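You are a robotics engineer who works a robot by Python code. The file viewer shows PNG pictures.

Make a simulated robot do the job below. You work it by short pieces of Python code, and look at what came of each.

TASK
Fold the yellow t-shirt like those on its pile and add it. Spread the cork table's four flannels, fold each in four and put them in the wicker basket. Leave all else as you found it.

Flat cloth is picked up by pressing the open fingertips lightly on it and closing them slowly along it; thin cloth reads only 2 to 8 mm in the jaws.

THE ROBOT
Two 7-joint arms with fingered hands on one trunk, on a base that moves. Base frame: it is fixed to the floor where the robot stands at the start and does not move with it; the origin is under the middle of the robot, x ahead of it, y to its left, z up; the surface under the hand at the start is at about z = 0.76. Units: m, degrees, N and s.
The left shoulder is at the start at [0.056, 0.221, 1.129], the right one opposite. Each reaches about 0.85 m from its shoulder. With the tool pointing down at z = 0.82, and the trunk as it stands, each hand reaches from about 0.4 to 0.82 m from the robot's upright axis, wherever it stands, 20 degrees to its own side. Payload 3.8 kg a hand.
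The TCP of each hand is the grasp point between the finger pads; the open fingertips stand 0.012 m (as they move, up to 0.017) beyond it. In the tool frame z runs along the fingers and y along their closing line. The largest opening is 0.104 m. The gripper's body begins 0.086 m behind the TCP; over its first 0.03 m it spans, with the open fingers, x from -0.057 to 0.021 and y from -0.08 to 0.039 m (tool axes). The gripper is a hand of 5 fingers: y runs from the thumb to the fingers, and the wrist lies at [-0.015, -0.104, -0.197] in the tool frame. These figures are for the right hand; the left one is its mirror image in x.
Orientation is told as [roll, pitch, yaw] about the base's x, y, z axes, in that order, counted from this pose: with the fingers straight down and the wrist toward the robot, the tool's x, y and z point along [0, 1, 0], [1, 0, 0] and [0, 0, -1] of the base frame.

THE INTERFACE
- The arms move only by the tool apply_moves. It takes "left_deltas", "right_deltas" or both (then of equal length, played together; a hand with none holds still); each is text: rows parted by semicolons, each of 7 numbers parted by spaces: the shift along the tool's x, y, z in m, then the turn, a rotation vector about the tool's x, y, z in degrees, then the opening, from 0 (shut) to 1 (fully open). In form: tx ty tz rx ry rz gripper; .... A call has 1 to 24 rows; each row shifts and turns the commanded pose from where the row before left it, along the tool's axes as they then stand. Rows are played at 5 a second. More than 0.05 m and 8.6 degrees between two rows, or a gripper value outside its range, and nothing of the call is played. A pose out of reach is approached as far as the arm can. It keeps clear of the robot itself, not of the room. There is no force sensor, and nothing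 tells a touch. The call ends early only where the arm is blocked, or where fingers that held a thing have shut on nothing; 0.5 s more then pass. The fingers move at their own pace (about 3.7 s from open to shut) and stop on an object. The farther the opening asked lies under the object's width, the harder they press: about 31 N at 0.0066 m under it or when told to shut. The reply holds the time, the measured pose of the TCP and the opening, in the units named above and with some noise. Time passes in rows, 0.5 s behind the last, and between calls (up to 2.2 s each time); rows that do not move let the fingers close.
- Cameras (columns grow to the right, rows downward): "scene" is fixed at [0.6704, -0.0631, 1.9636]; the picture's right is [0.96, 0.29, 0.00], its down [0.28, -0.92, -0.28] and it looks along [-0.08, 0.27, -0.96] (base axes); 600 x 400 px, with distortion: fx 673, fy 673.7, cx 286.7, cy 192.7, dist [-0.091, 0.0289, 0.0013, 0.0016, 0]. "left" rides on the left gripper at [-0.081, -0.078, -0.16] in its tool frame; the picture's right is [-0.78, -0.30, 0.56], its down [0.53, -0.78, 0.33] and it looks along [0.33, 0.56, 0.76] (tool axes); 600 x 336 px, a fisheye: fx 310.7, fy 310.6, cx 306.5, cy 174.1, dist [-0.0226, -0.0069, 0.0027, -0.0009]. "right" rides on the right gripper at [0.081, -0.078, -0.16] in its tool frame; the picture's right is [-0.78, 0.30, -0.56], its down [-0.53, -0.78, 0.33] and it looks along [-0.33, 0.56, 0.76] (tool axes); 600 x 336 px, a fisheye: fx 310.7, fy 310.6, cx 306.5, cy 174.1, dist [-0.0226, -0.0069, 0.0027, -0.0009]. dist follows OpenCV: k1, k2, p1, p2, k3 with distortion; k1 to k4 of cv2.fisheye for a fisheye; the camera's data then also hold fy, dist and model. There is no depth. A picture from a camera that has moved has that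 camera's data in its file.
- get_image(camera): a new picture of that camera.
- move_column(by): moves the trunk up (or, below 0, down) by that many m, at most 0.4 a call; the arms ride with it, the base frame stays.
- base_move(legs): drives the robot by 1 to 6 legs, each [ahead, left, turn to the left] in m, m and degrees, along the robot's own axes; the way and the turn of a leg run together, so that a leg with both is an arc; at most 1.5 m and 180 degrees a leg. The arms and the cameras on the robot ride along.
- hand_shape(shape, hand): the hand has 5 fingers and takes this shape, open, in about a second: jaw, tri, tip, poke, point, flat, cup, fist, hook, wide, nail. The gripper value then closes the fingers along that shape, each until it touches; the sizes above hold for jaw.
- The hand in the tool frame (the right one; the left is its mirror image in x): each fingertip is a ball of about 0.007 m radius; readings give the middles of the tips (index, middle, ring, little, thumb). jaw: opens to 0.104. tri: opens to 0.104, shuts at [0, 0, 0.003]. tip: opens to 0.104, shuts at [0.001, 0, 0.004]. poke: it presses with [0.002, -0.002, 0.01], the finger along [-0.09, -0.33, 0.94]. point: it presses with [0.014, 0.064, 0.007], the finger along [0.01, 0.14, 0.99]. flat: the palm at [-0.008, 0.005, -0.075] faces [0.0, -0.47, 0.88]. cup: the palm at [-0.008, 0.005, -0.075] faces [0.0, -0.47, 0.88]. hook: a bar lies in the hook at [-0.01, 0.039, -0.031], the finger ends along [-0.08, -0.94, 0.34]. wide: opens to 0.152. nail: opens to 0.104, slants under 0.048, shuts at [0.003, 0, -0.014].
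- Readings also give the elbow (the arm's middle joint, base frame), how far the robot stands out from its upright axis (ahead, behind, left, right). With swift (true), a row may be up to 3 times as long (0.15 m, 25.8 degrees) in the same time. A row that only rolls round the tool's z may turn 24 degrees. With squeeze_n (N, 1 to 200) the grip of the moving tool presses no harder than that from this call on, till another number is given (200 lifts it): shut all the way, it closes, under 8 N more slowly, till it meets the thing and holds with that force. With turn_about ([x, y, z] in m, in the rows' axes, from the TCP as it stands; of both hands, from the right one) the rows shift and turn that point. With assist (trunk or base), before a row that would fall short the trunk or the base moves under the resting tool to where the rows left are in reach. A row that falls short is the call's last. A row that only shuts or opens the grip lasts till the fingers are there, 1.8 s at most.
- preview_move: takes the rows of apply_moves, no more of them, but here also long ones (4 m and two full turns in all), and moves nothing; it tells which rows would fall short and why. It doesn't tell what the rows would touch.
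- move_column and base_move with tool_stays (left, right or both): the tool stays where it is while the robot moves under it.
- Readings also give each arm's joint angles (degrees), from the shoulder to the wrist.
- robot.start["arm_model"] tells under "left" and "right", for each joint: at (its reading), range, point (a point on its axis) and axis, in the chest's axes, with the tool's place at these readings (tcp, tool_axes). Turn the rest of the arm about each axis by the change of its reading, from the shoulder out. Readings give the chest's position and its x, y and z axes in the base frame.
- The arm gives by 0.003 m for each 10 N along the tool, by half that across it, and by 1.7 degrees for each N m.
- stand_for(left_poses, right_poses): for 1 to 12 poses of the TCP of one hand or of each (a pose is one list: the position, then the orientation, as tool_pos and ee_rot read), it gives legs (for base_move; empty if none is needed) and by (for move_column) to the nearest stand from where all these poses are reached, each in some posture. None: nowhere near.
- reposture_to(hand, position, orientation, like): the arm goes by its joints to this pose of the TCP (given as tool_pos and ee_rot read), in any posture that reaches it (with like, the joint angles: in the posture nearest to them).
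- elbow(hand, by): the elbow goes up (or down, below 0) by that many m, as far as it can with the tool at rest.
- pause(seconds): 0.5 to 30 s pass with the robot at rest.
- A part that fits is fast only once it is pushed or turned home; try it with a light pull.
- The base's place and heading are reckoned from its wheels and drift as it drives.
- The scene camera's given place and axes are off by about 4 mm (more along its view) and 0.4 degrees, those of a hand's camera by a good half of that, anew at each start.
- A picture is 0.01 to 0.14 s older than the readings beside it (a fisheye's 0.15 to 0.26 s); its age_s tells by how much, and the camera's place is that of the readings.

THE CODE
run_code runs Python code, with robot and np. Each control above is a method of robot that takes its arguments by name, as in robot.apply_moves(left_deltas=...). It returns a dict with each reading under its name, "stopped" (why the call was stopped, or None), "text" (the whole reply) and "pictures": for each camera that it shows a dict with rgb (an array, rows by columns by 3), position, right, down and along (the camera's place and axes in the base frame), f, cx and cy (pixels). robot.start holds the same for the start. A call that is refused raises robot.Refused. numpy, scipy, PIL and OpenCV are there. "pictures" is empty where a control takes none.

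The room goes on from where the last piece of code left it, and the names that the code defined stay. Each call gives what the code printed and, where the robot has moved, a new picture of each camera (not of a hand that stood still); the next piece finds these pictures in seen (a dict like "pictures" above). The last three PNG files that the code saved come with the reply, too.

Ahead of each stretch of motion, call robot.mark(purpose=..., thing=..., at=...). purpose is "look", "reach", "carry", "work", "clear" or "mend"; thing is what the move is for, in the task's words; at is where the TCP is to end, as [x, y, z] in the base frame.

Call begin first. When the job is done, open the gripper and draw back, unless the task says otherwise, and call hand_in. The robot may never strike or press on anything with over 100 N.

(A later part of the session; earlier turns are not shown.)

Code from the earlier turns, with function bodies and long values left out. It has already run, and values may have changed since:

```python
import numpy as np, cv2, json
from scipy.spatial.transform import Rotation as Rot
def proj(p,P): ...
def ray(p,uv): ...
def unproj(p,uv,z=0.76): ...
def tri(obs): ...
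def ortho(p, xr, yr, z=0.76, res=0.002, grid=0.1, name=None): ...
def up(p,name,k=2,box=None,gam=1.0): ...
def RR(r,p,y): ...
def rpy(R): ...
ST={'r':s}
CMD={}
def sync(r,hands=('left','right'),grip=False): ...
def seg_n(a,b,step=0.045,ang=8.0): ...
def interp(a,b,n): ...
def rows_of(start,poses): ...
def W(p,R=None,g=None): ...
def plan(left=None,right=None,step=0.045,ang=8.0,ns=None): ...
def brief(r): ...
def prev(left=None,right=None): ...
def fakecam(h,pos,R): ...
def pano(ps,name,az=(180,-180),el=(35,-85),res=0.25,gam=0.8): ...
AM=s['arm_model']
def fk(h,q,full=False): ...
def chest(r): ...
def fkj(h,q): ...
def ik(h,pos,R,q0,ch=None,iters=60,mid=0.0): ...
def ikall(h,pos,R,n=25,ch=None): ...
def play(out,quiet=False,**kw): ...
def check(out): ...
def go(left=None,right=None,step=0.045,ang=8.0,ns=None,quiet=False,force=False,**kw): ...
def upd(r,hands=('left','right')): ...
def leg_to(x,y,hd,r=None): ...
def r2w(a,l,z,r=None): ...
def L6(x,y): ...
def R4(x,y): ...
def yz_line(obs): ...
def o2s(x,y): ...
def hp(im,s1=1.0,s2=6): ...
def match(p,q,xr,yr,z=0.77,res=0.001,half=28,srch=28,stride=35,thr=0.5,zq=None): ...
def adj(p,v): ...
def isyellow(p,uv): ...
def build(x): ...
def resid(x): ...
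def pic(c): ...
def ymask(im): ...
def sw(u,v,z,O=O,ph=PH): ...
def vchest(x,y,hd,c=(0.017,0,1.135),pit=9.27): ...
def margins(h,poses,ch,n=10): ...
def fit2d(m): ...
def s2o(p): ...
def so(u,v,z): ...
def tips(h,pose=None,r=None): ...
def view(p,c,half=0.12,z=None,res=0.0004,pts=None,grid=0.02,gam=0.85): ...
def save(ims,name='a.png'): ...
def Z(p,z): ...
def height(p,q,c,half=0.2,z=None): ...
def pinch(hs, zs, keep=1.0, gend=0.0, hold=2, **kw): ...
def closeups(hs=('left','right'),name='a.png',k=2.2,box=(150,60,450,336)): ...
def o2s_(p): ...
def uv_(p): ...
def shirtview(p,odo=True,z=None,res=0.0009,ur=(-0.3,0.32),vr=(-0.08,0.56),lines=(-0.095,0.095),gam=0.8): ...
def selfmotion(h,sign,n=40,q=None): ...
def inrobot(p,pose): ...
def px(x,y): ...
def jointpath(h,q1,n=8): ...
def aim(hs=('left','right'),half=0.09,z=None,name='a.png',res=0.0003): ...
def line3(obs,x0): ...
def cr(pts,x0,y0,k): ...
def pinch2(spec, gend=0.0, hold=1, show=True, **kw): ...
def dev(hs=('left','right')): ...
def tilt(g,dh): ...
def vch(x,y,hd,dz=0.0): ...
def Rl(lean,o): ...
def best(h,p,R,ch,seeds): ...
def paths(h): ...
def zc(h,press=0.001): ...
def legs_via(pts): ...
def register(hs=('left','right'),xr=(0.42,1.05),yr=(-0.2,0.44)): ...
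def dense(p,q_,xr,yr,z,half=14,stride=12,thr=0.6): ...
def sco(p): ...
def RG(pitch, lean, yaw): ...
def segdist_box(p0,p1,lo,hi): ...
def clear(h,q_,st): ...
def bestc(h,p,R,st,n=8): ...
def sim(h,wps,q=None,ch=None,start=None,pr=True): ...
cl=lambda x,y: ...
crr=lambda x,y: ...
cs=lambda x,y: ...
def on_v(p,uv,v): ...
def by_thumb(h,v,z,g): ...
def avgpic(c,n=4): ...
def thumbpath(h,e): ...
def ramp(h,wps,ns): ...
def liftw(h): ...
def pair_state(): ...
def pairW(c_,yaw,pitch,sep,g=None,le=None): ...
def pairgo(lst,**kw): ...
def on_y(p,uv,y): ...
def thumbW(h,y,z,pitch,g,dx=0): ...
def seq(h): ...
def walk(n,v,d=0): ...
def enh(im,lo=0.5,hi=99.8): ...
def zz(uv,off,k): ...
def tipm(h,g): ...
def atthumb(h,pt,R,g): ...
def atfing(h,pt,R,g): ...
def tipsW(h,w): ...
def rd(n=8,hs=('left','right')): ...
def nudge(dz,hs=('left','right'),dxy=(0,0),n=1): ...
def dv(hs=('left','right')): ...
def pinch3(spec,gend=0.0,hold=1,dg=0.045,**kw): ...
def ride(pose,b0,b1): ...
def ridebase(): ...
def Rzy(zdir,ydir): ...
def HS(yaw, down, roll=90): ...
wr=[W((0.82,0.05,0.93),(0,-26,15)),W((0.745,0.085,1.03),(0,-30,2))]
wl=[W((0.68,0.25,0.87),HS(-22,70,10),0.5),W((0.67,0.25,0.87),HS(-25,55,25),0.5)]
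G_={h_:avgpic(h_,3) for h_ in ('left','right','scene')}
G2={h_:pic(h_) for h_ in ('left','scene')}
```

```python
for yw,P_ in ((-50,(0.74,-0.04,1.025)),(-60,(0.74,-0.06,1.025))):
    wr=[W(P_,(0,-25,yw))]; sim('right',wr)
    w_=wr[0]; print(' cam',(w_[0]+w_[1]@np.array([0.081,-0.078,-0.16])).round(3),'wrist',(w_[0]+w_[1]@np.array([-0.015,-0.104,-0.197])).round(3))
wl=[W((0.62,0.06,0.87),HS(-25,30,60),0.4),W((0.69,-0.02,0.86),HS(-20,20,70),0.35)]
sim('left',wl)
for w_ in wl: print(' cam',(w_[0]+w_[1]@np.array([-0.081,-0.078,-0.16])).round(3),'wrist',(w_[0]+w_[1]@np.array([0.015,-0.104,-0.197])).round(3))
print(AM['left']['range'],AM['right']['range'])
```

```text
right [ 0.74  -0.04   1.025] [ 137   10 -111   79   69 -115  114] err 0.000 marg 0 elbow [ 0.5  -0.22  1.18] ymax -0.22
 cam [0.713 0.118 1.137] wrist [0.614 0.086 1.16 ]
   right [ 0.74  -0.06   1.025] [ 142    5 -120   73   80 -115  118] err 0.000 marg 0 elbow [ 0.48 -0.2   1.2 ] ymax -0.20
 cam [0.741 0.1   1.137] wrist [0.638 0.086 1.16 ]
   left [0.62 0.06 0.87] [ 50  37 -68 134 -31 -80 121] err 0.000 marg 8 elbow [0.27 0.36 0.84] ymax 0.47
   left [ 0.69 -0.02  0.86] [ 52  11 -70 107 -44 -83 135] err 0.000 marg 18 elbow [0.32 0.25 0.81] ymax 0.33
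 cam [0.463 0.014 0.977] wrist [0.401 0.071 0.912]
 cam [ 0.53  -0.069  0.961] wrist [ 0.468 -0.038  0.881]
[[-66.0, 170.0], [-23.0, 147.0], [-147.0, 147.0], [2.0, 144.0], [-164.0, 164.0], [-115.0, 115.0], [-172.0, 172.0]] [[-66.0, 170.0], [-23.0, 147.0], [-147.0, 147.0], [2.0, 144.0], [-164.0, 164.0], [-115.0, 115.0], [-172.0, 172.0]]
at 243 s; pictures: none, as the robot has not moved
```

```python
import itertools
qr0=np.array(ST['r']['right_joint angles']); ql0=np.array(ST['r']['left_joint angles'])
res=[]
for X_,Y_,yw,pit in itertools.product((0.72,0.78),(-0.08,0.0,0.08),(-25,-35,-45),(-30,-42)):
    q_,e_,m_=ik('right',(X_,Y_,1.02),(0,pit,yw),qr0)
    if e_>1e-3: continue
    off=Rot.from_euler('z',yw-2,degrees=True).apply([-0.055,-0.027,0])
    for mis,dn,rl in itertools.product((15,30),(25,40),(60,80)):
        R_=HS(yw+48-mis,dn,rl); p_=np.array([X_,Y_,0.86])+off+R_[:,2]*0.02
        ql_,el_,ml_=ik('left',p_,R_,[55,35,-68,120,-25,-75,130])
        if el_<1e-3: res.append((min(m_,ml_),X_,Y_,yw,pit,mis,dn,rl,q_.round().astype(int).tolist(),ql_.round().astype(int).tolist()))
res.sort(key=lambda t:-t[0])
for t in res[:10]: print(t)
print()
for t in [t for t in res if t[5]==15][:8]: print(t)
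```

```text
(np.float64(4.4624780070787295), 0.78, 0.08, -25, -42, 15, 25, 60, [99, -1, -71, 73, -6, -111, 77], [61, 9, -69, 92, -43, -99, 132])
(np.float64(4.4624780070787295), 0.78, 0.08, -25, -42, 15, 25, 80, [99, -1, -71, 73, -6, -111, 77], [59, 2, -62, 89, -39, -104, 143])
(np.float64(4.4624780070787295), 0.78, 0.08, -25, -42, 15, 40, 60, [99, -1, -71, 73, -6, -111, 77], [65, 8, -66, 94, -28, -105, 122])
(np.float64(4.4624780070787295), 0.78, 0.08, -25, -42, 30, 25, 60, [99, -1, -71, 73, -6, -111, 77], [59, 19, -69, 103, -38, -85, 132])
(np.float64(4.4624780070787295), 0.78, 0.08, -25, -42, 30, 25, 80, [99, -1, -71, 73, -6, -111, 77], [57, 13, -63, 101, -32, -92, 140])
(np.float64(4.4624780070787295), 0.78, 0.08, -25, -42, 30, 40, 60, [99, -1, -71, 73, -6, -111, 77], [64, 18, -67, 104, -21, -92, 119])
(np.float64(4.4624780070787295), 0.78, 0.08, -25, -42, 30, 40, 80, [99, -1, -71, 73, -6, -111, 77], [62, 10, -60, 99, -19, -101, 128])
(np.float64(4.236201268283494), 0.78, 0.08, -25, -42, 15, 40, 80, [99, -1, -71, 73, -6, -111, 77], [63, 0, -59, 88, -27, -111, 133])
(np.float64(4.106439296181094), 0.78, 0.08, -25, -30, 15, 25, 60, [100, -3, -65, 69, 2, -111, 74], [61, 9, -69, 92, -43, -99, 132])
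(np.float64(4.106439296181094), 0.78, 0.08, -25, -30, 15, 25, 80, [100, -3, -65, 69, 2, -111, 74], [59, 2, -62, 89, -39, -104, 143])

(np.float64(4.4624780070787295), 0.78, 0.08, -25, -42, 15, 25, 60, [99, -1, -71, 73, -6, -111, 77], [61, 9, -69, 92, -43, -99, 132])
(np.float64(4.4624780070787295), 0.78, 0.08, -25, -42, 15, 25, 80, [99, -1, -71, 73, -6, -111, 77], [59, 2, -62, 89, -39, -104, 143])
(np.float64(4.4624780070787295), 0.78, 0.08, -25, -42, 15, 40, 60, [99, -1, -71, 73, -6, -111, 77], [65, 8, -66, 94, -28, -105, 122])
(np.float64(4.236201268283494), 0.78, 0.08, -25, -42, 15, 40, 80, [99, -1, -71, 73, -6, -111, 77], [63, 0, -59, 88, -27, -111, 133])
(np.float64(4.106439296181094), 0.78, 0.08, -25, -30, 15, 25, 60, [100, -3, -65, 69, 2, -111, 74], [61, 9, -69, 92, -43, -99, 132])
(np.float64(4.106439296181094), 0.78, 0.08, -25, -30, 15, 25, 80, [100, -3, -65, 69, 2, -111, 74], [59, 2, -62, 89, -39, -104, 143])
(np.float64(4.106439296181094), 0.78, 0.08, -25, -30, 15, 40, 60, [100, -3, -65, 69, 2, -111, 74], [65, 8, -66, 94, -28, -105, 122])
(np.float64(4.106439296181094), 0.78, 0.08, -25, -30, 15, 40, 80, [100, -3, -65, 69, 2, -111, 74], [63, 0, -59, 88, -27, -111, 133])
at 243 s; pictures: none, as the robot has not moved
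```

```python
Cc=np.array([0.655,0.125]); dd=np.array([np.cos(np.radians(-47)),np.sin(np.radians(-47))])
w2=[W((0.71,0.095,1.05),(0,-32,4)),W((0.655,0.105,1.048),(0,-34,6))]
for th,rr,pit in ((10,0.262,-34),(25,0.26,-32),(45,0.262,-30),(65,0.27,-28),(80,0.278,-25),(86,0.283,-22)):
    t_=np.radians(th); w2.append(W(np.r_[Cc+dd*rr*np.sin(t_),0.768+rr*np.cos(t_)],(0,pit,6)))
sim('right',w2)
wl=[W((0.665,0.28,0.88),HS(-25,65,12),0.55),W((0.66,0.31,0.90),(0,-14,-22),0.55)]
sim('left',wl); prev(right=w2);
```

```text
right [0.71  0.095 1.05 ] [  96   11  -60  102   12 -104   64] err 0.000 marg 11 elbow [ 0.53 -0.22  1.  ] ymax -0.22
   right [0.655 0.105 1.048] [  95   10  -62  110   10 -110   66] err 0.000 marg 4 elbow [ 0.53 -0.21  1.  ] ymax -0.21
   right [0.686 0.092 1.026] [  92   14  -63  110    9 -105   66] err 0.000 marg 10 elbow [ 0.53 -0.24  0.99] ymax -0.24
   right [0.73  0.045 1.004] [ 89  23 -60 111  12 -97  64] err 0.000 marg 14 elbow [ 0.52 -0.29  0.97] ymax -0.26
   right [ 0.781 -0.01   0.953] [ 82  34 -58 109  14 -84  62] err 0.000 marg 22 elbow [ 0.51 -0.34  0.95] ymax -0.31
   right [ 0.822 -0.054  0.882] [ 76  40 -59 104  13 -71  63] err 0.000 marg 35 elbow [ 0.49 -0.37  0.93] ymax -0.35
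   right [ 0.842 -0.075  0.816] [ 72  41 -60  97  13 -63  63] err 0.000 marg 43 elbow [ 0.48 -0.38  0.92] ymax -0.37
   right [ 0.848 -0.081  0.788] [ 71  40 -61  93  15 -60  62] err 0.000 marg 51 elbow [ 0.48 -0.37  0.91] ymax -0.37
   left [0.665 0.28  0.88 ] [ 89  75 -76 115  67 -30  27] err 0.000 marg 24 elbow [0.2  0.47 1.02] ymax 0.47
   left [0.66 0.31 0.9 ] [ 97  72 -75 105  90 -46  -1] err 0.000 marg 33 elbow [0.21 0.47 1.03] ymax 0.47
every row is in reach
right fingertips at the last pose, as now bent (base frame): [[0.857, -0.073, 0.788], [0.859, -0.09, 0.788], [0.855, -0.107, 0.79], [0.853, -0.123, 0.802], [0.843, -0.081, 0.785]]
at 243 s; pictures: scene
```

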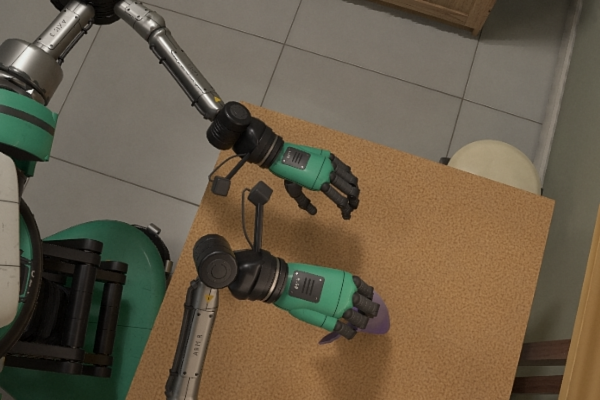

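```python
robot.mark(purpose='mend',thing='purple flannel',at=list(w2[-1][0]))
wl=[W((0.665,0.28,0.88),HS(-25,65,12),0.55),W((0.65,0.31,0.90),(0,-14,-28),0.55)]
go(left=wl,right=w2[:5],ns=[3,4,3,3,3])
G_={h_:avgpic(h_,2) for h_ in ('left','right','scene')}
up(G_['left'],'l.png',gam=0.8); up(G_['right'],'r.png',gam=0.8); up(enh(G_['scene']['rgb'][220:400,230:450]),'s.png',k=4,gam=0.85)
```

```text
t 246.3 stopped: None | base [0.1122, -0.0536, 11.6] trunk [-0.131, 0.326]
  left [0.6493, 0.3107, 0.9] [-0.3, -14.2, -28.1] w 0.0571 q [93.3, 73.1, -71.0, 104.2, 98.3, -47.2, -12.6]
  right [0.7803, -0.0099, 0.9532] [-0.1, -30.2, 6.0] w 0.0051 q [82.8, 33.7, -58.8, 109.3, 14.2, -84.5, 62.7]
at 246 s; pictures: scene, right, left, l.png, r.png, s.png
```

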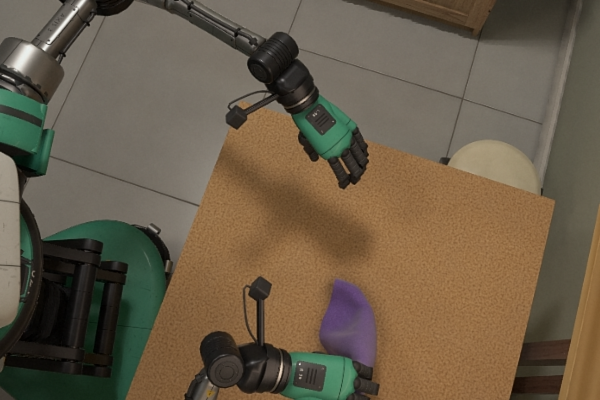

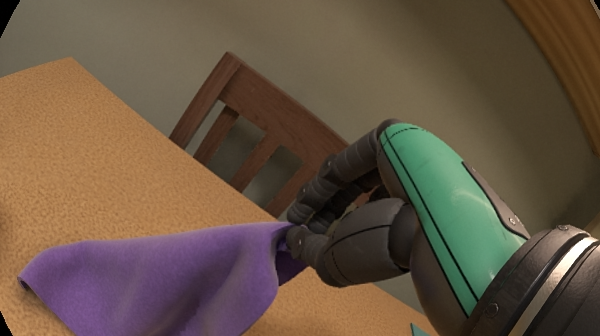

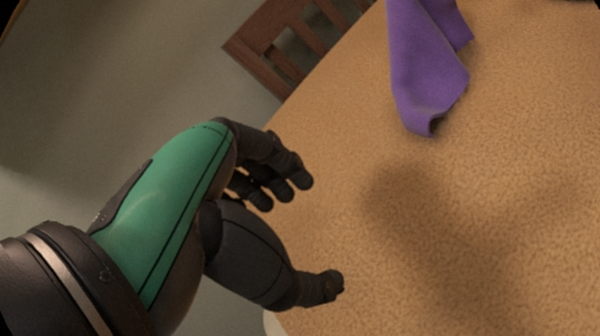

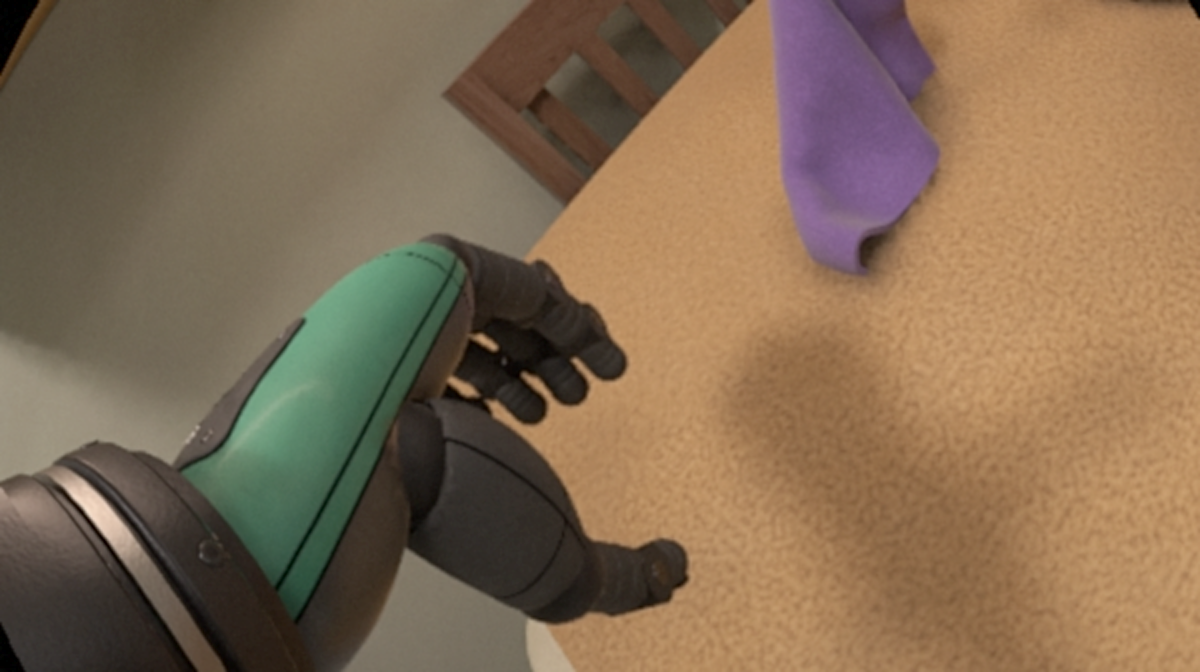

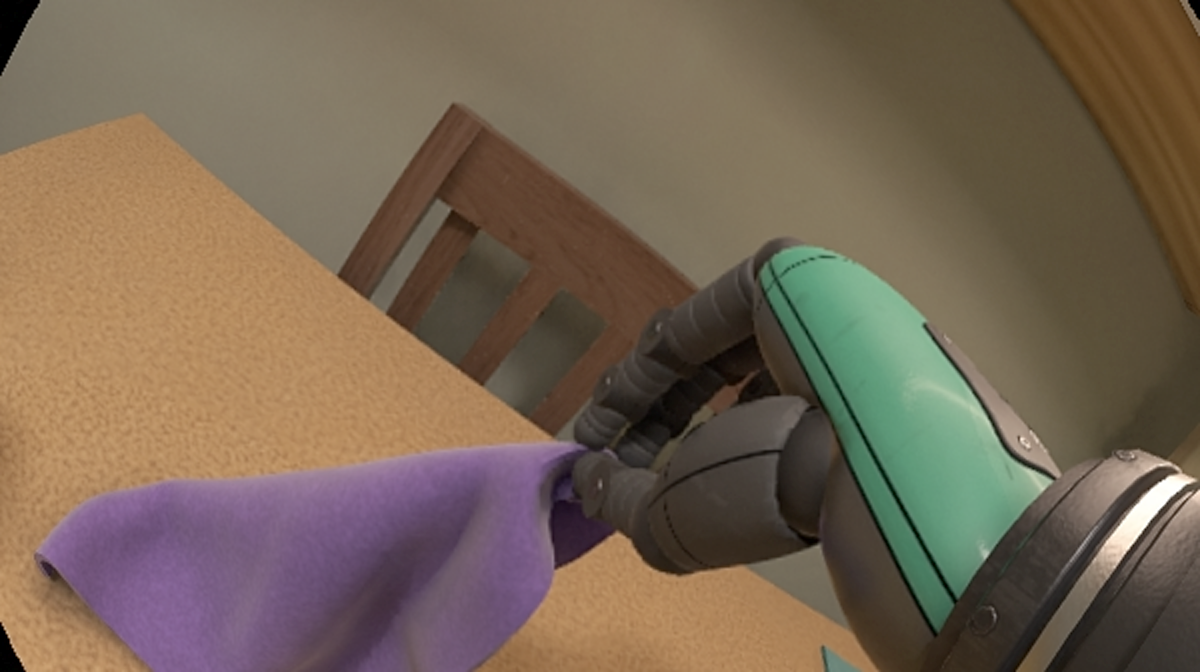

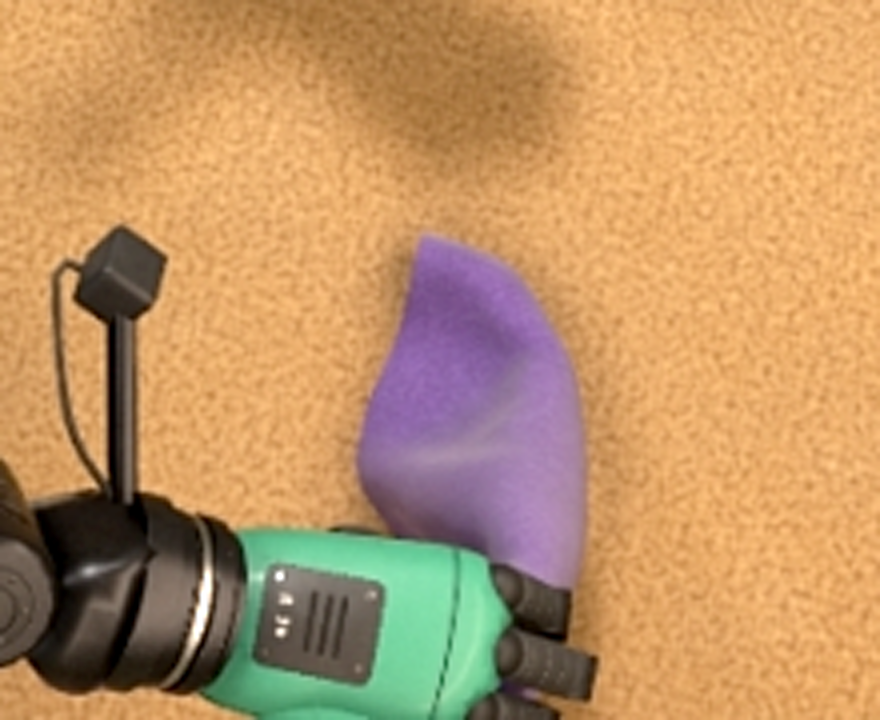

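```python
G_={h_:avgpic(h_,3) for h_ in ('left','right','scene')}
up(enh(G_['left']['rgb'][0:150,370:500]),'l.png',k=7,gam=0.8)
for nm,uv in (('d',(467,35)),('bulge',(469,78)),('tail',(432,137)),('notch',(455,51))):
    print(nm,[unproj(G_['left'],uv,z_)[0].round(3) for z_ in (0.77,0.79,0.81)])
print(tri([(G_['left'],(469,78)),(sco(G_['scene']),zz((358,465),(230,220),4))]))
```

```text
d [array([ 0.754, -0.027,  0.77 ]), array([ 0.736, -0.003,  0.79 ]), array([0.717, 0.021, 0.81 ])]
bulge [array([0.711, 0.059, 0.77 ]), array([0.696, 0.076, 0.79 ]), array([0.681, 0.094, 0.81 ])]
tail [array([0.712, 0.157, 0.77 ]), array([0.696, 0.167, 0.79 ]), array([0.681, 0.177, 0.81 ])]
notch [array([0.757, 0.012, 0.77 ]), array([0.738, 0.033, 0.79 ]), array([0.72 , 0.054, 0.81 ])]
(array([0.71065924, 0.05777937, 0.76974992]), [array([ 0.8, -0.2]), array([ 0.6, -0.1])])
at 248 s; pictures: l.png
```

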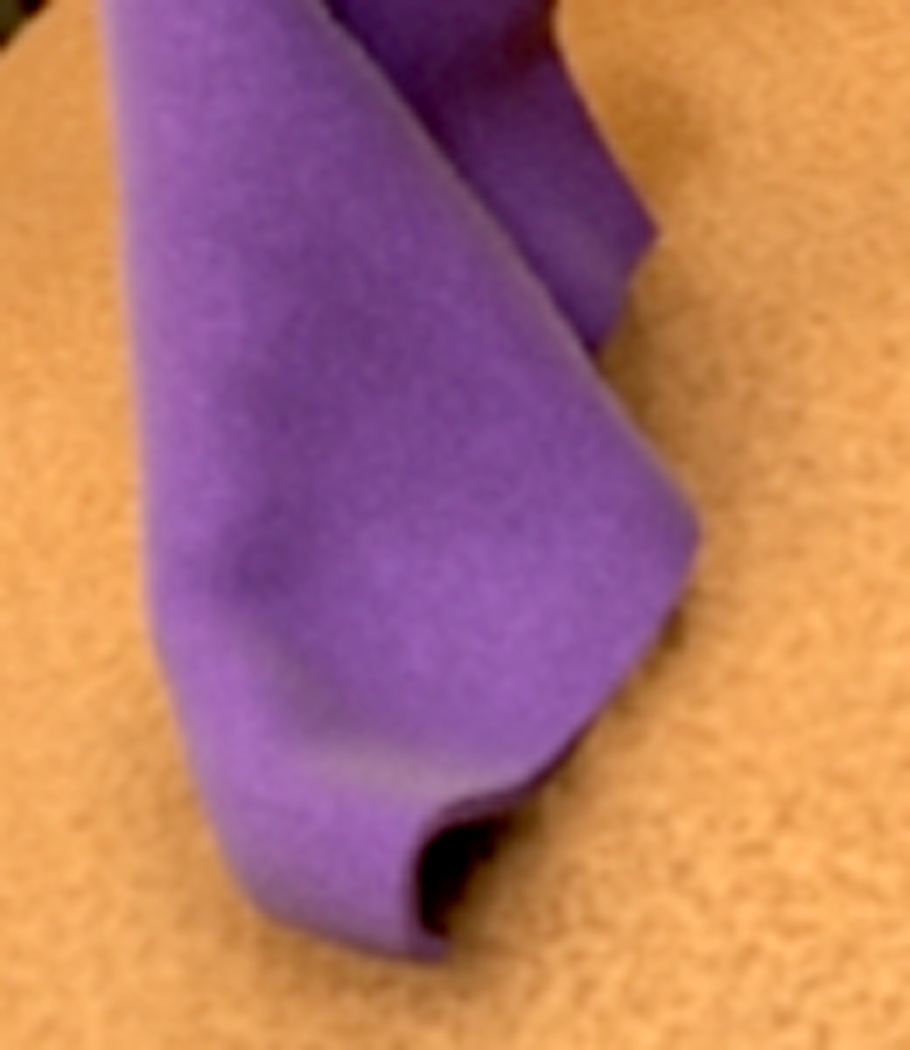

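```python
w2=[W((0.85,-0.022,0.905),(0,-30,8)),W((0.905,-0.033,0.845),(0,-28,10)),W((0.93,-0.04,0.795),(0,-26,12))]
sim('right',w2)
wl=[W((0.66,0.27,0.90),(0,-12,-25),0.55),W((0.67,0.22,0.89),(0,-10,-20),0.55),W((0.68,0.18,0.88),(0,-8,-15),0.55)]
robot.mark(purpose='mend',thing='purple flannel',at=list(w2[-1][0]))
go(left=wl,right=w2,ns=[3,3,3])
G_={h_:avgpic(h_,3) for h_ in ('left','right','scene')}
save([enh(ortho(G_['left'],(0.65,0.98),(-0.13,0.20),z=0.772,res=0.0005,grid=0.05)),enh(ortho(sco(G_['scene']),(0.65,0.98),(-0.13,0.20),z=0.772,res=0.0005,grid=0.05))],'a.png')
up(G_['left'],'l.png',gam=0.8); up(G_['right'],'r.png',gam=0.8)
```

```text
right [ 0.85  -0.022  0.905] [ 81  34 -60  95  14 -68  60] err 0.000 marg 38 elbow [ 0.5  -0.34  0.94] ymax -0.34
   right [ 0.905 -0.033  0.845] [ 79  30 -62  79  15 -53  56] err 0.000 marg 53 elbow [ 0.51 -0.32  0.93] ymax -0.32
   right [ 0.93  -0.04   0.795] [ 79  27 -63  67  17 -43  53] err 0.000 marg 50 elbow [ 0.51 -0.31  0.93] ymax -0.31
t 250.5 stopped: None | base [0.1122, -0.0537, 11.6] trunk [-0.131, 0.326]
  left [0.6802, 0.18, 0.8798] [-0.2, -7.9, -14.9] w 0.0571 q [99.2, 53.1, -78.8, 109.4, 64.4, -58.1, 35.0]
  right [0.9291, -0.0394, 0.7955] [-0.3, -26.3, 12.2] w 0.0051 q [77.8, 26.8, -62.0, 67.5, 16.3, -43.7, 52.4]
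at 250 s; pictures: scene, right, left, a.png, l.png, r.png
```

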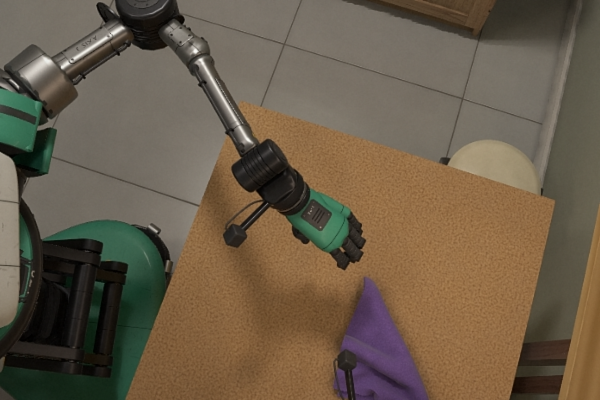

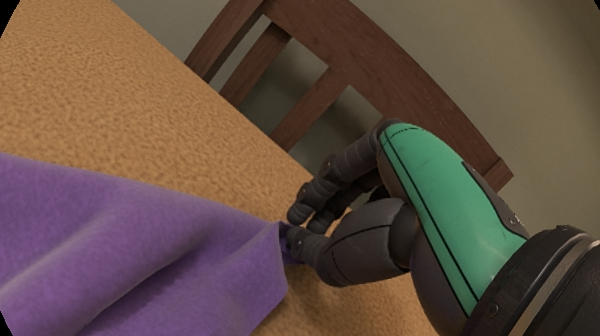

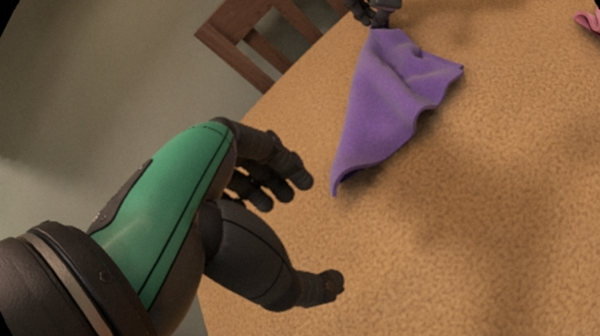

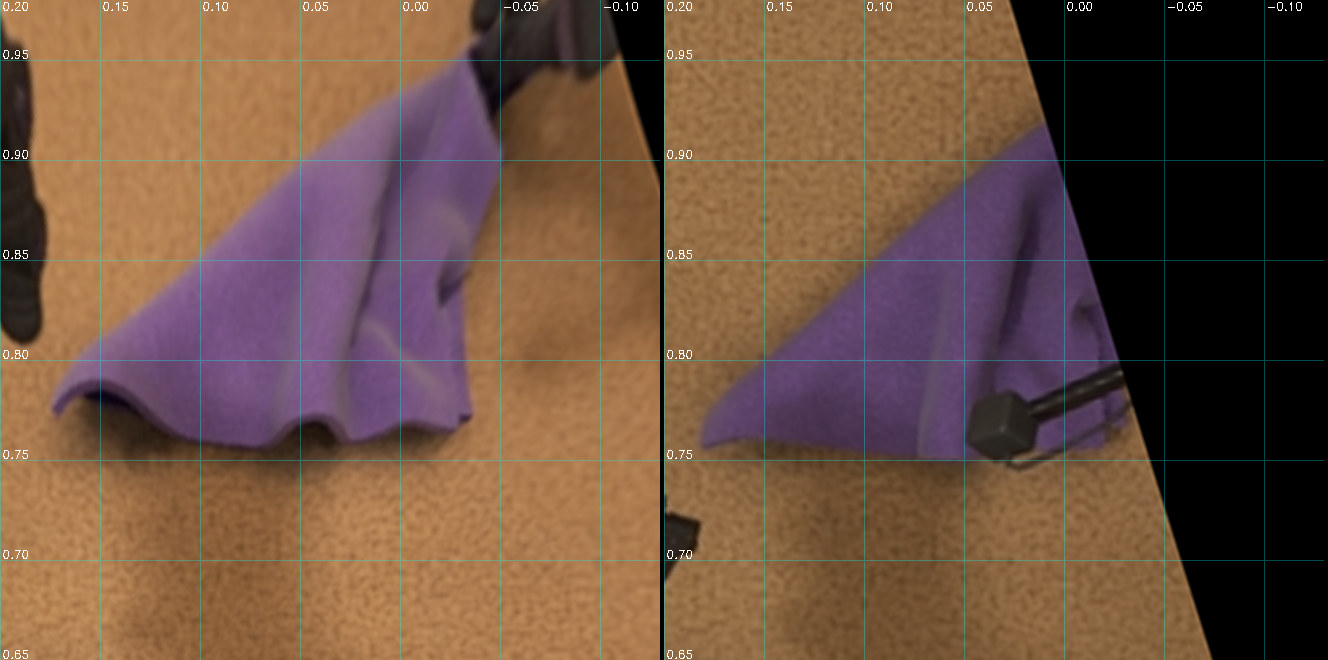

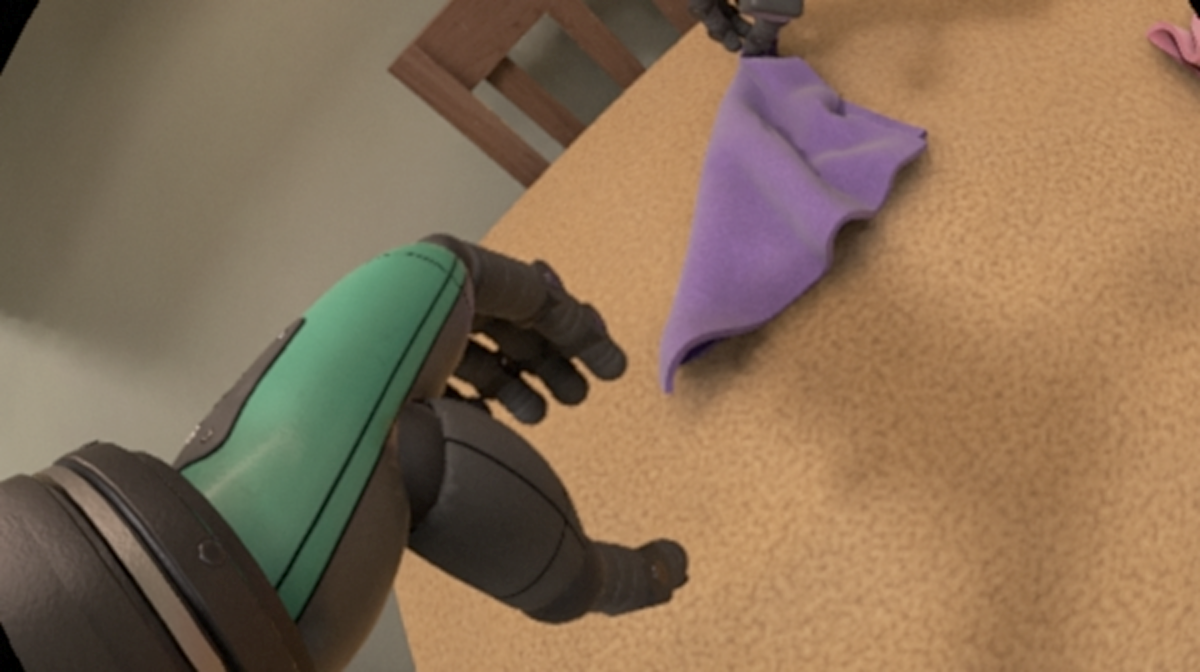

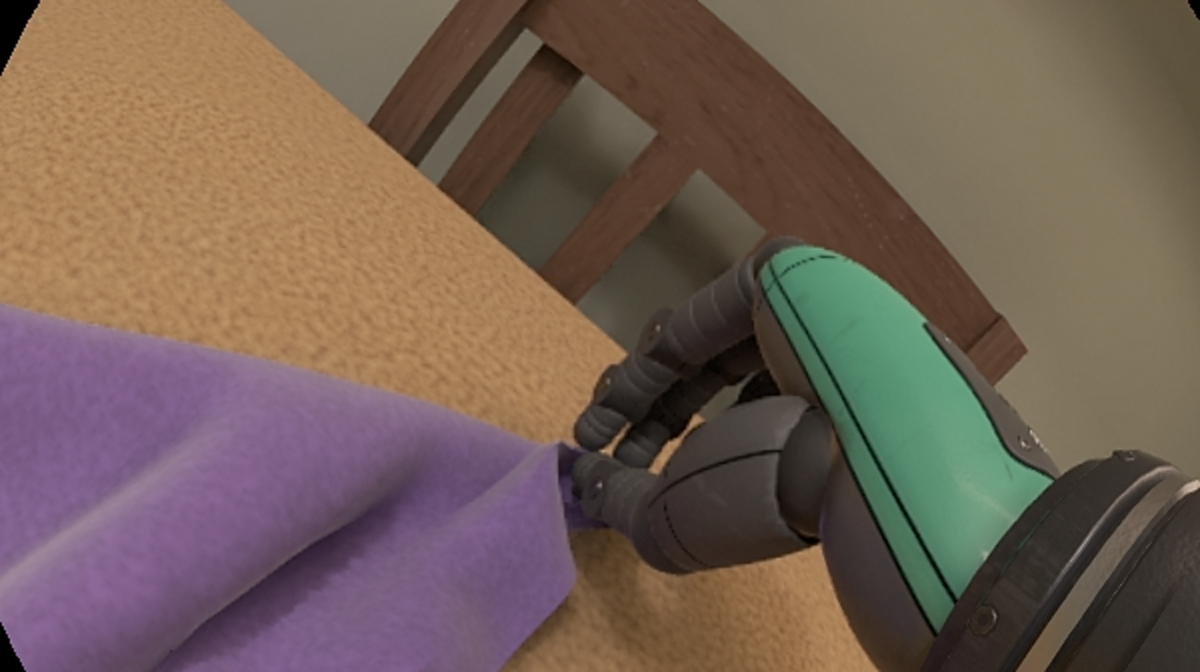

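```python
b1=(0.15,-0.06,-2)
Rp=RR(0,-4,20)
wl=[W((0.785,-0.005,0.82),Rp,0.55),W((0.785,-0.005,0.78),Rp,0.0),W((0.84,0.06,0.89),(0,-12,25)),W((0.91,0.14,0.86),(0,-22,28)),W((0.955,0.185,0.79),(0,-28,30))]
b0=ridebase(); st_=ride(CMD['left'],b0,b1); print(st_[0])
sim('left',wl,ch=vch(*b1,-0.08),start=st_)
wr=[W((0.935,-0.045,0.784),(0,-22,12),0.0),W((0.935,-0.045,0.786),(0,-22,12),0.3),W((0.925,-0.06,0.83),(0,-22,15),0.45),W((0.80,-0.10,0.88),(0,-14,35),0.55)]
q_,c_=sim('right',wr); print(ride(c_,b0,b1)[0])
```

```text
[0.75683217 0.03363359 0.88      ]
   left [ 0.785 -0.005  0.82 ] [ 98  28 -84  95  42 -90  87] err 0.000 marg 24 elbow [0.52 0.26 1.  ] ymax 0.36
   left [ 0.785 -0.005  0.78 ] [ 95  28 -87  94  39 -87  89] err 0.000 marg 27 elbow [0.52 0.26 0.98] ymax 0.26
   left [0.84 0.06 0.89] [104  32 -83  90  40 -90  82] err 0.000 marg 25 elbow [0.51 0.28 1.03] ymax 0.28
   left [0.91 0.14 0.86] [101  35 -88  80  28 -76  83] err 0.000 marg 29 elbow [0.51 0.29 1.01] ymax 0.29
   left [0.955 0.185 0.79 ] [ 95  31 -92  64  17 -64  91] err 0.000 marg 42 elbow [0.51 0.27 0.98] ymax 0.29
   right [ 0.935 -0.045  0.784] [ 80  25 -63  62  23 -44  47] err 0.000 marg 48 elbow [ 0.51 -0.3   0.93] ymax -0.30
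   right [ 0.935 -0.045  0.786] [ 80  25 -63  62  24 -44  47] err 0.000 marg 48 elbow [ 0.51 -0.3   0.93] ymax -0.30
   right [ 0.925 -0.06   0.83 ] [ 82  31 -62  70  31 -47  41] err 0.000 marg 51 elbow [ 0.51 -0.33  0.95] ymax -0.31
   right [ 0.8  -0.1   0.88] [ 82  54 -58  99  62 -55  20] err 0.000 marg 44 elbow [ 0.46 -0.43  0.98] ymax -0.36
[ 0.8076277  -0.26673254  0.88      ]
at 250 s; pictures: none, as the robot has not moved
```

```python
robot.mark(purpose='clear',thing='purple flannel',at=[0.80,-0.10,0.88])
go(right=wr,ns=[1,5,2,4])
robot.mark(purpose='mend',thing='purple flannel',at=[0.757,0.034,0.88])
upd(robot.base_move(legs=[leg_to(*b1)]))
G_={h_:avgpic(h_,3) for h_ in ('left','right','scene')}
save([enh(ortho(G_[h_],(0.70,1.02),(-0.12,0.20),z=0.772,res=0.0005,grid=0.05)) for h_ in ('left','right')],'a.png')
up(G_['left'],'l.png',gam=0.8); up(G_['right'],'r.png',gam=0.8)
```

```text
t 254.0 stopped: None | base [0.1121, -0.0537, 11.6] trunk [-0.131, 0.326]
  left [0.6792, 0.1806, 0.8799] [-0.2, -8.0, -15.0] w 0.0571 q [99.3, 53.3, -78.7, 109.6, 64.4, -58.2, 34.8]
  right [0.7983, -0.1001, 0.8804] [-0.3, -14.2, 34.9] w 0.0564 q [82.1, 54.4, -58.9, 100.0, 61.7, -54.6, 20.6]
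t 255.3 stopped: None | base [0.1471, -0.0556, -1.8] trunk [-0.131, 0.326]
  left [0.7544, 0.037, 0.8807] [-0.2, -8.0, -28.4] w 0.0571 q [99.3, 53.3, -78.7, 109.6, 64.4, -58.2, 34.8]
  right [0.8046, -0.2629, 0.8811] [-0.3, -14.0, 21.6] w 0.0564 q [82.2, 54.3, -58.9, 99.8, 62.0, -54.8, 20.3]
at 255 s; pictures: scene, right, left, a.png, l.png, r.png
```

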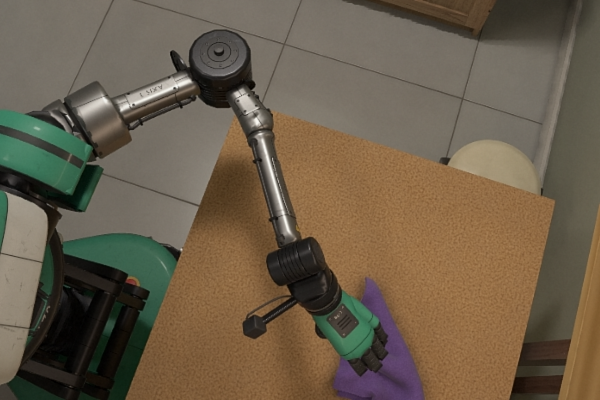

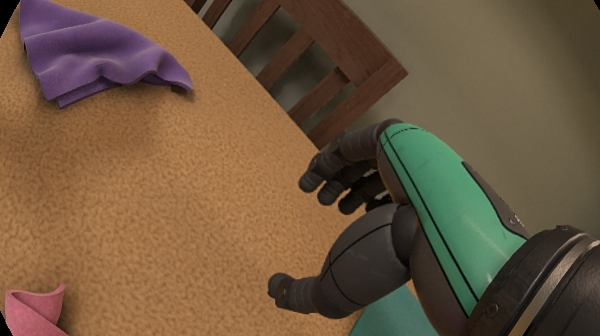

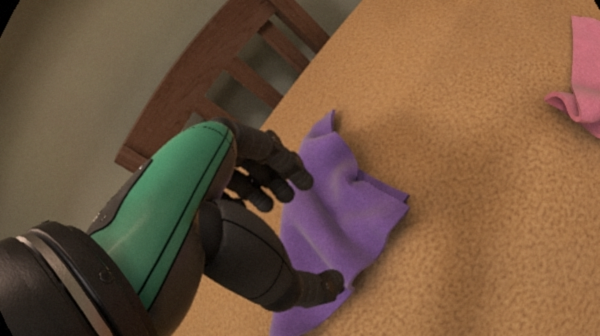

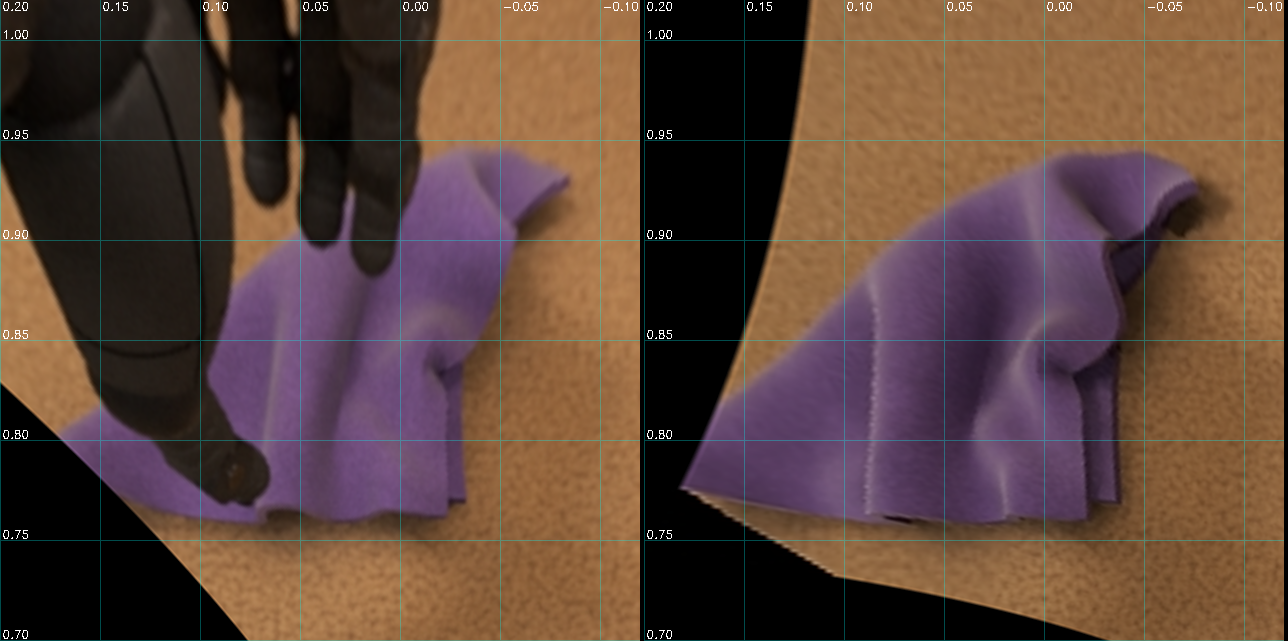

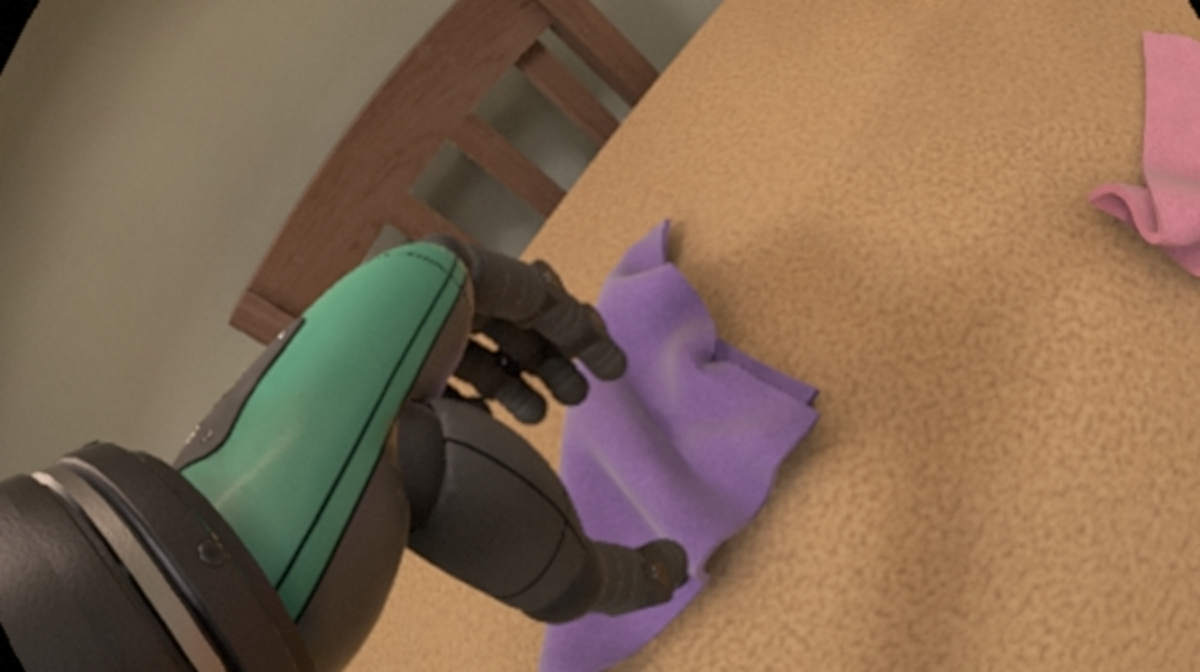

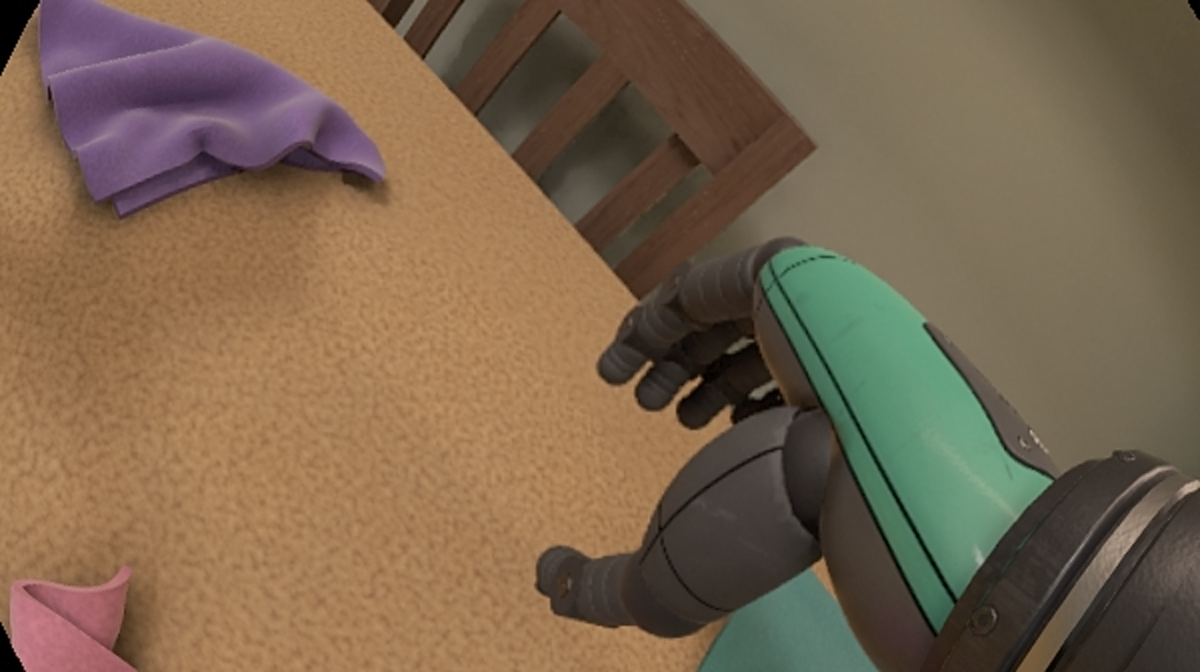

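```python
g0=0.52
def Rt(g,dh,yaw,roll=0): return RR(roll,-np.degrees(np.arcsin((dh+0.0007)/(0.015+0.104*g))),yaw)
RL=Rt(g0,0.005,15)
wl=[atthumb('left',(0.745,-0.010,0.81),RL,g0),atthumb('left',(0.752,-0.012,0.774),RL,g0)]
print(tipsW('left',wl[-1]).round(4))
robot.mark(purpose='mend',thing='purple flannel',at=list(wl[-1][0]))
go(left=wl,right=[W((0.77,-0.27,0.89),(0,-14,25),0.55),None],ns=[5,3]); dv(('left',))
G_=aim(hs=('left',),half=0.09,z=0.772); G_['right']=pic('right')
up(G_['right'],'r.png',k=4,box=(0,0,300,200),gam=0.8)
```

```text
[[ 0.8201  0.      0.7787]
 [ 0.8157  0.0165  0.7787]
 [ 0.811   0.0328  0.7824]
 [ 0.8062  0.047   0.7946]
 [ 0.752  -0.012   0.774 ]]
t 257.6 stopped: None | base [0.1471, -0.0558, -1.7] trunk [-0.131, 0.326]
  left [0.7854, -0.0032, 0.7802] [0.3, -4.9, 15.0] w 0.0537 q [92.8, 29.2, -85.9, 94.5, 36.8, -83.8, 84.7]
  right [0.7704, -0.2709, 0.8894] [-0.1, -14.1, 25.0] w 0.0564 q [80.3, 60.9, -56.9, 106.9, 67.1, -54.0, 17.7]
left cmd [ 0.785  -0.0032  0.7798] dev [ 0.4 -0.   0.4] drot [-0.2  0.3 -0. ] w 0.0537 tips [[-6.3, 32.7, 3.7], [11.4, 34.2, 4.8], [-0.3, -34.7, 3.0]] z [0.7793 0.7784 0.7838 0.7742]
at 258 s; pictures: scene, right, left, a.png, r.png
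```

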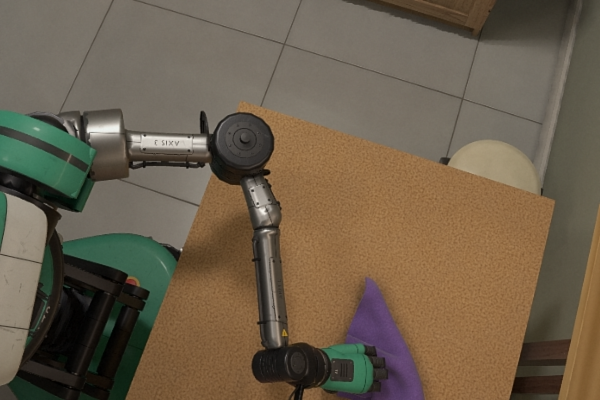

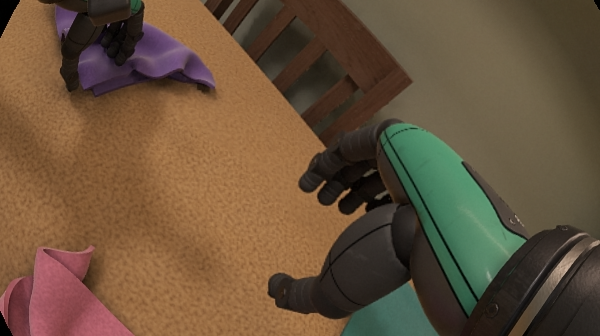

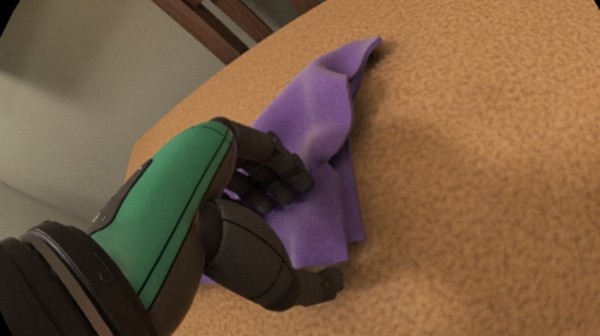

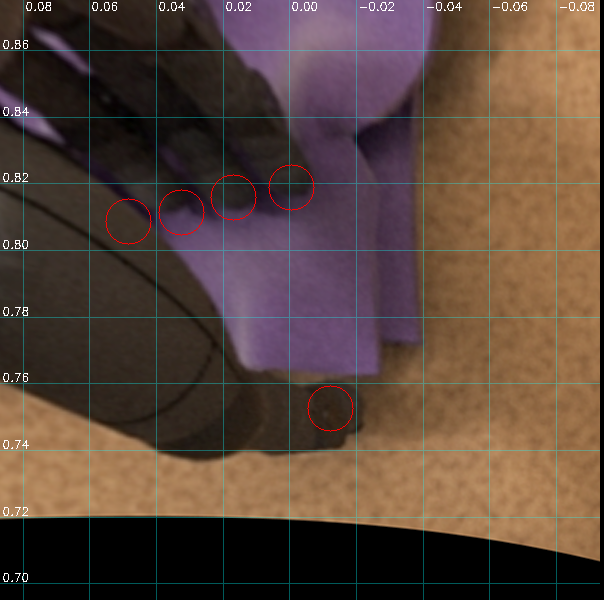

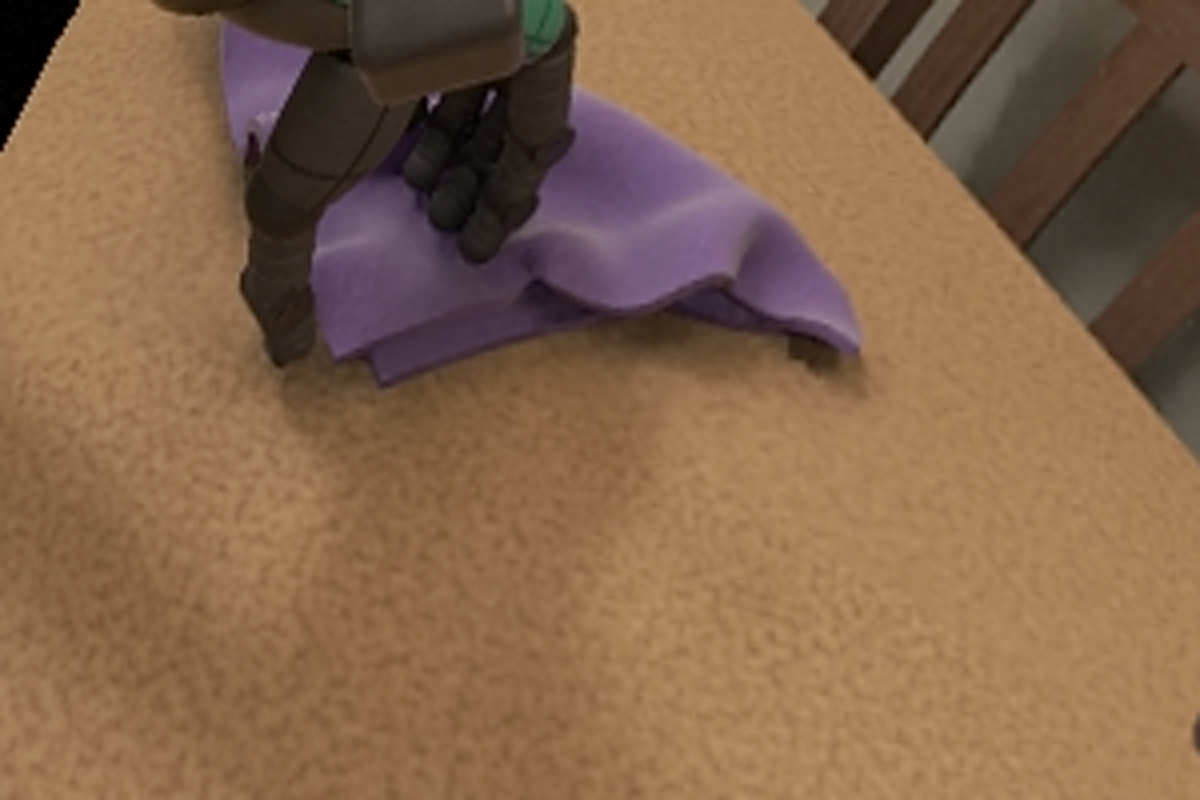

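```python
def PT(h,T,F,roll=0.0,g=None):
    # pose with thumb ball at T and the fingers' row (on the closing line) at F
    T=np.array(T,float);F=np.array(F,float); d=F-T; L=np.linalg.norm(d); gg=float(np.clip((L-0.015)/0.104,0,1))
    yaw=np.degrees(np.arctan2(d[1],d[0])); pit=-np.degrees(np.arcsin(np.clip((d[2]+0.0008)/L,-0.6,0.6)))
    R=RG(pit,roll,yaw); return [(T+F)/2-R@np.array([0,0,0.0035]),R,gg if g is None else g]
def pinch4(spec,dmove=0.005,tail=3,**kw):
    # spec[h]=(T0,F0,T1,F1): tips slide from T0,F0 to T1,F1, then the grip shuts
    n=int(np.ceil(max(np.linalg.norm(np.subtract(s_[1],s_[0]))-np.linalg.norm(np.subtract(s_[3],s_[2])) for s_ in spec.values())/dmove)); out={}
    for h,s_ in spec.items():
        T0,F0,T1,F1=[np.array(v,float) for v in s_[:4]]; rl=s_[4] if len(s_)>4 else 0
        out[h]=[PT(h,T0+(T1-T0)*i/n,F0+(F1-F0)*i/n,rl) for i in range(1,n+1)]
        l_=out[h][-1]; out[h]+=[[l_[0],l_[1],l_[2]*max(0,1-(i+1)/2)] for i in range(tail)]
    r=play(out,quiet=True,**kw); dv(tuple(spec)); return r
def U(yaw): return np.array([np.cos(np.radians(yaw)),np.sin(np.radians(yaw)),0.])
T0=np.array([0.752,-0.012,0.7735]); F0=T0+U(15)*0.069; F0[2]=0.7780
T1=T0+U(15)*0.002; T1[2]=0.7745; F1_=T1+U(15)*0.026; F1_[2]=0.7765
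robot.mark(purpose='mend',thing='purple flannel',at=[0.766,-0.008,0.779])
pinch4({'left':(T0,F0,T1,F1_)},squeeze_n=10)
G_=closeups(hs=('left',),k=3); G_['right']=pic('right')
up(G_['right'],'r.png',k=4,box=(0,0,300,200),gam=0.8)
```

```text
left cmd [ 0.7661 -0.0082  0.779 ] dev [ 0.8 -0.5  0.8] drot [-0.1  0.3 -0. ] w 0.0129 tips [[-5.7, 11.2, 2.9], [10.8, 13.0, 2.9], [-0.7, -7.0, 0.7]] z [0.7781 0.7784 0.7803 0.7783]
at 261 s; pictures: scene, left, a.png, r.png
```

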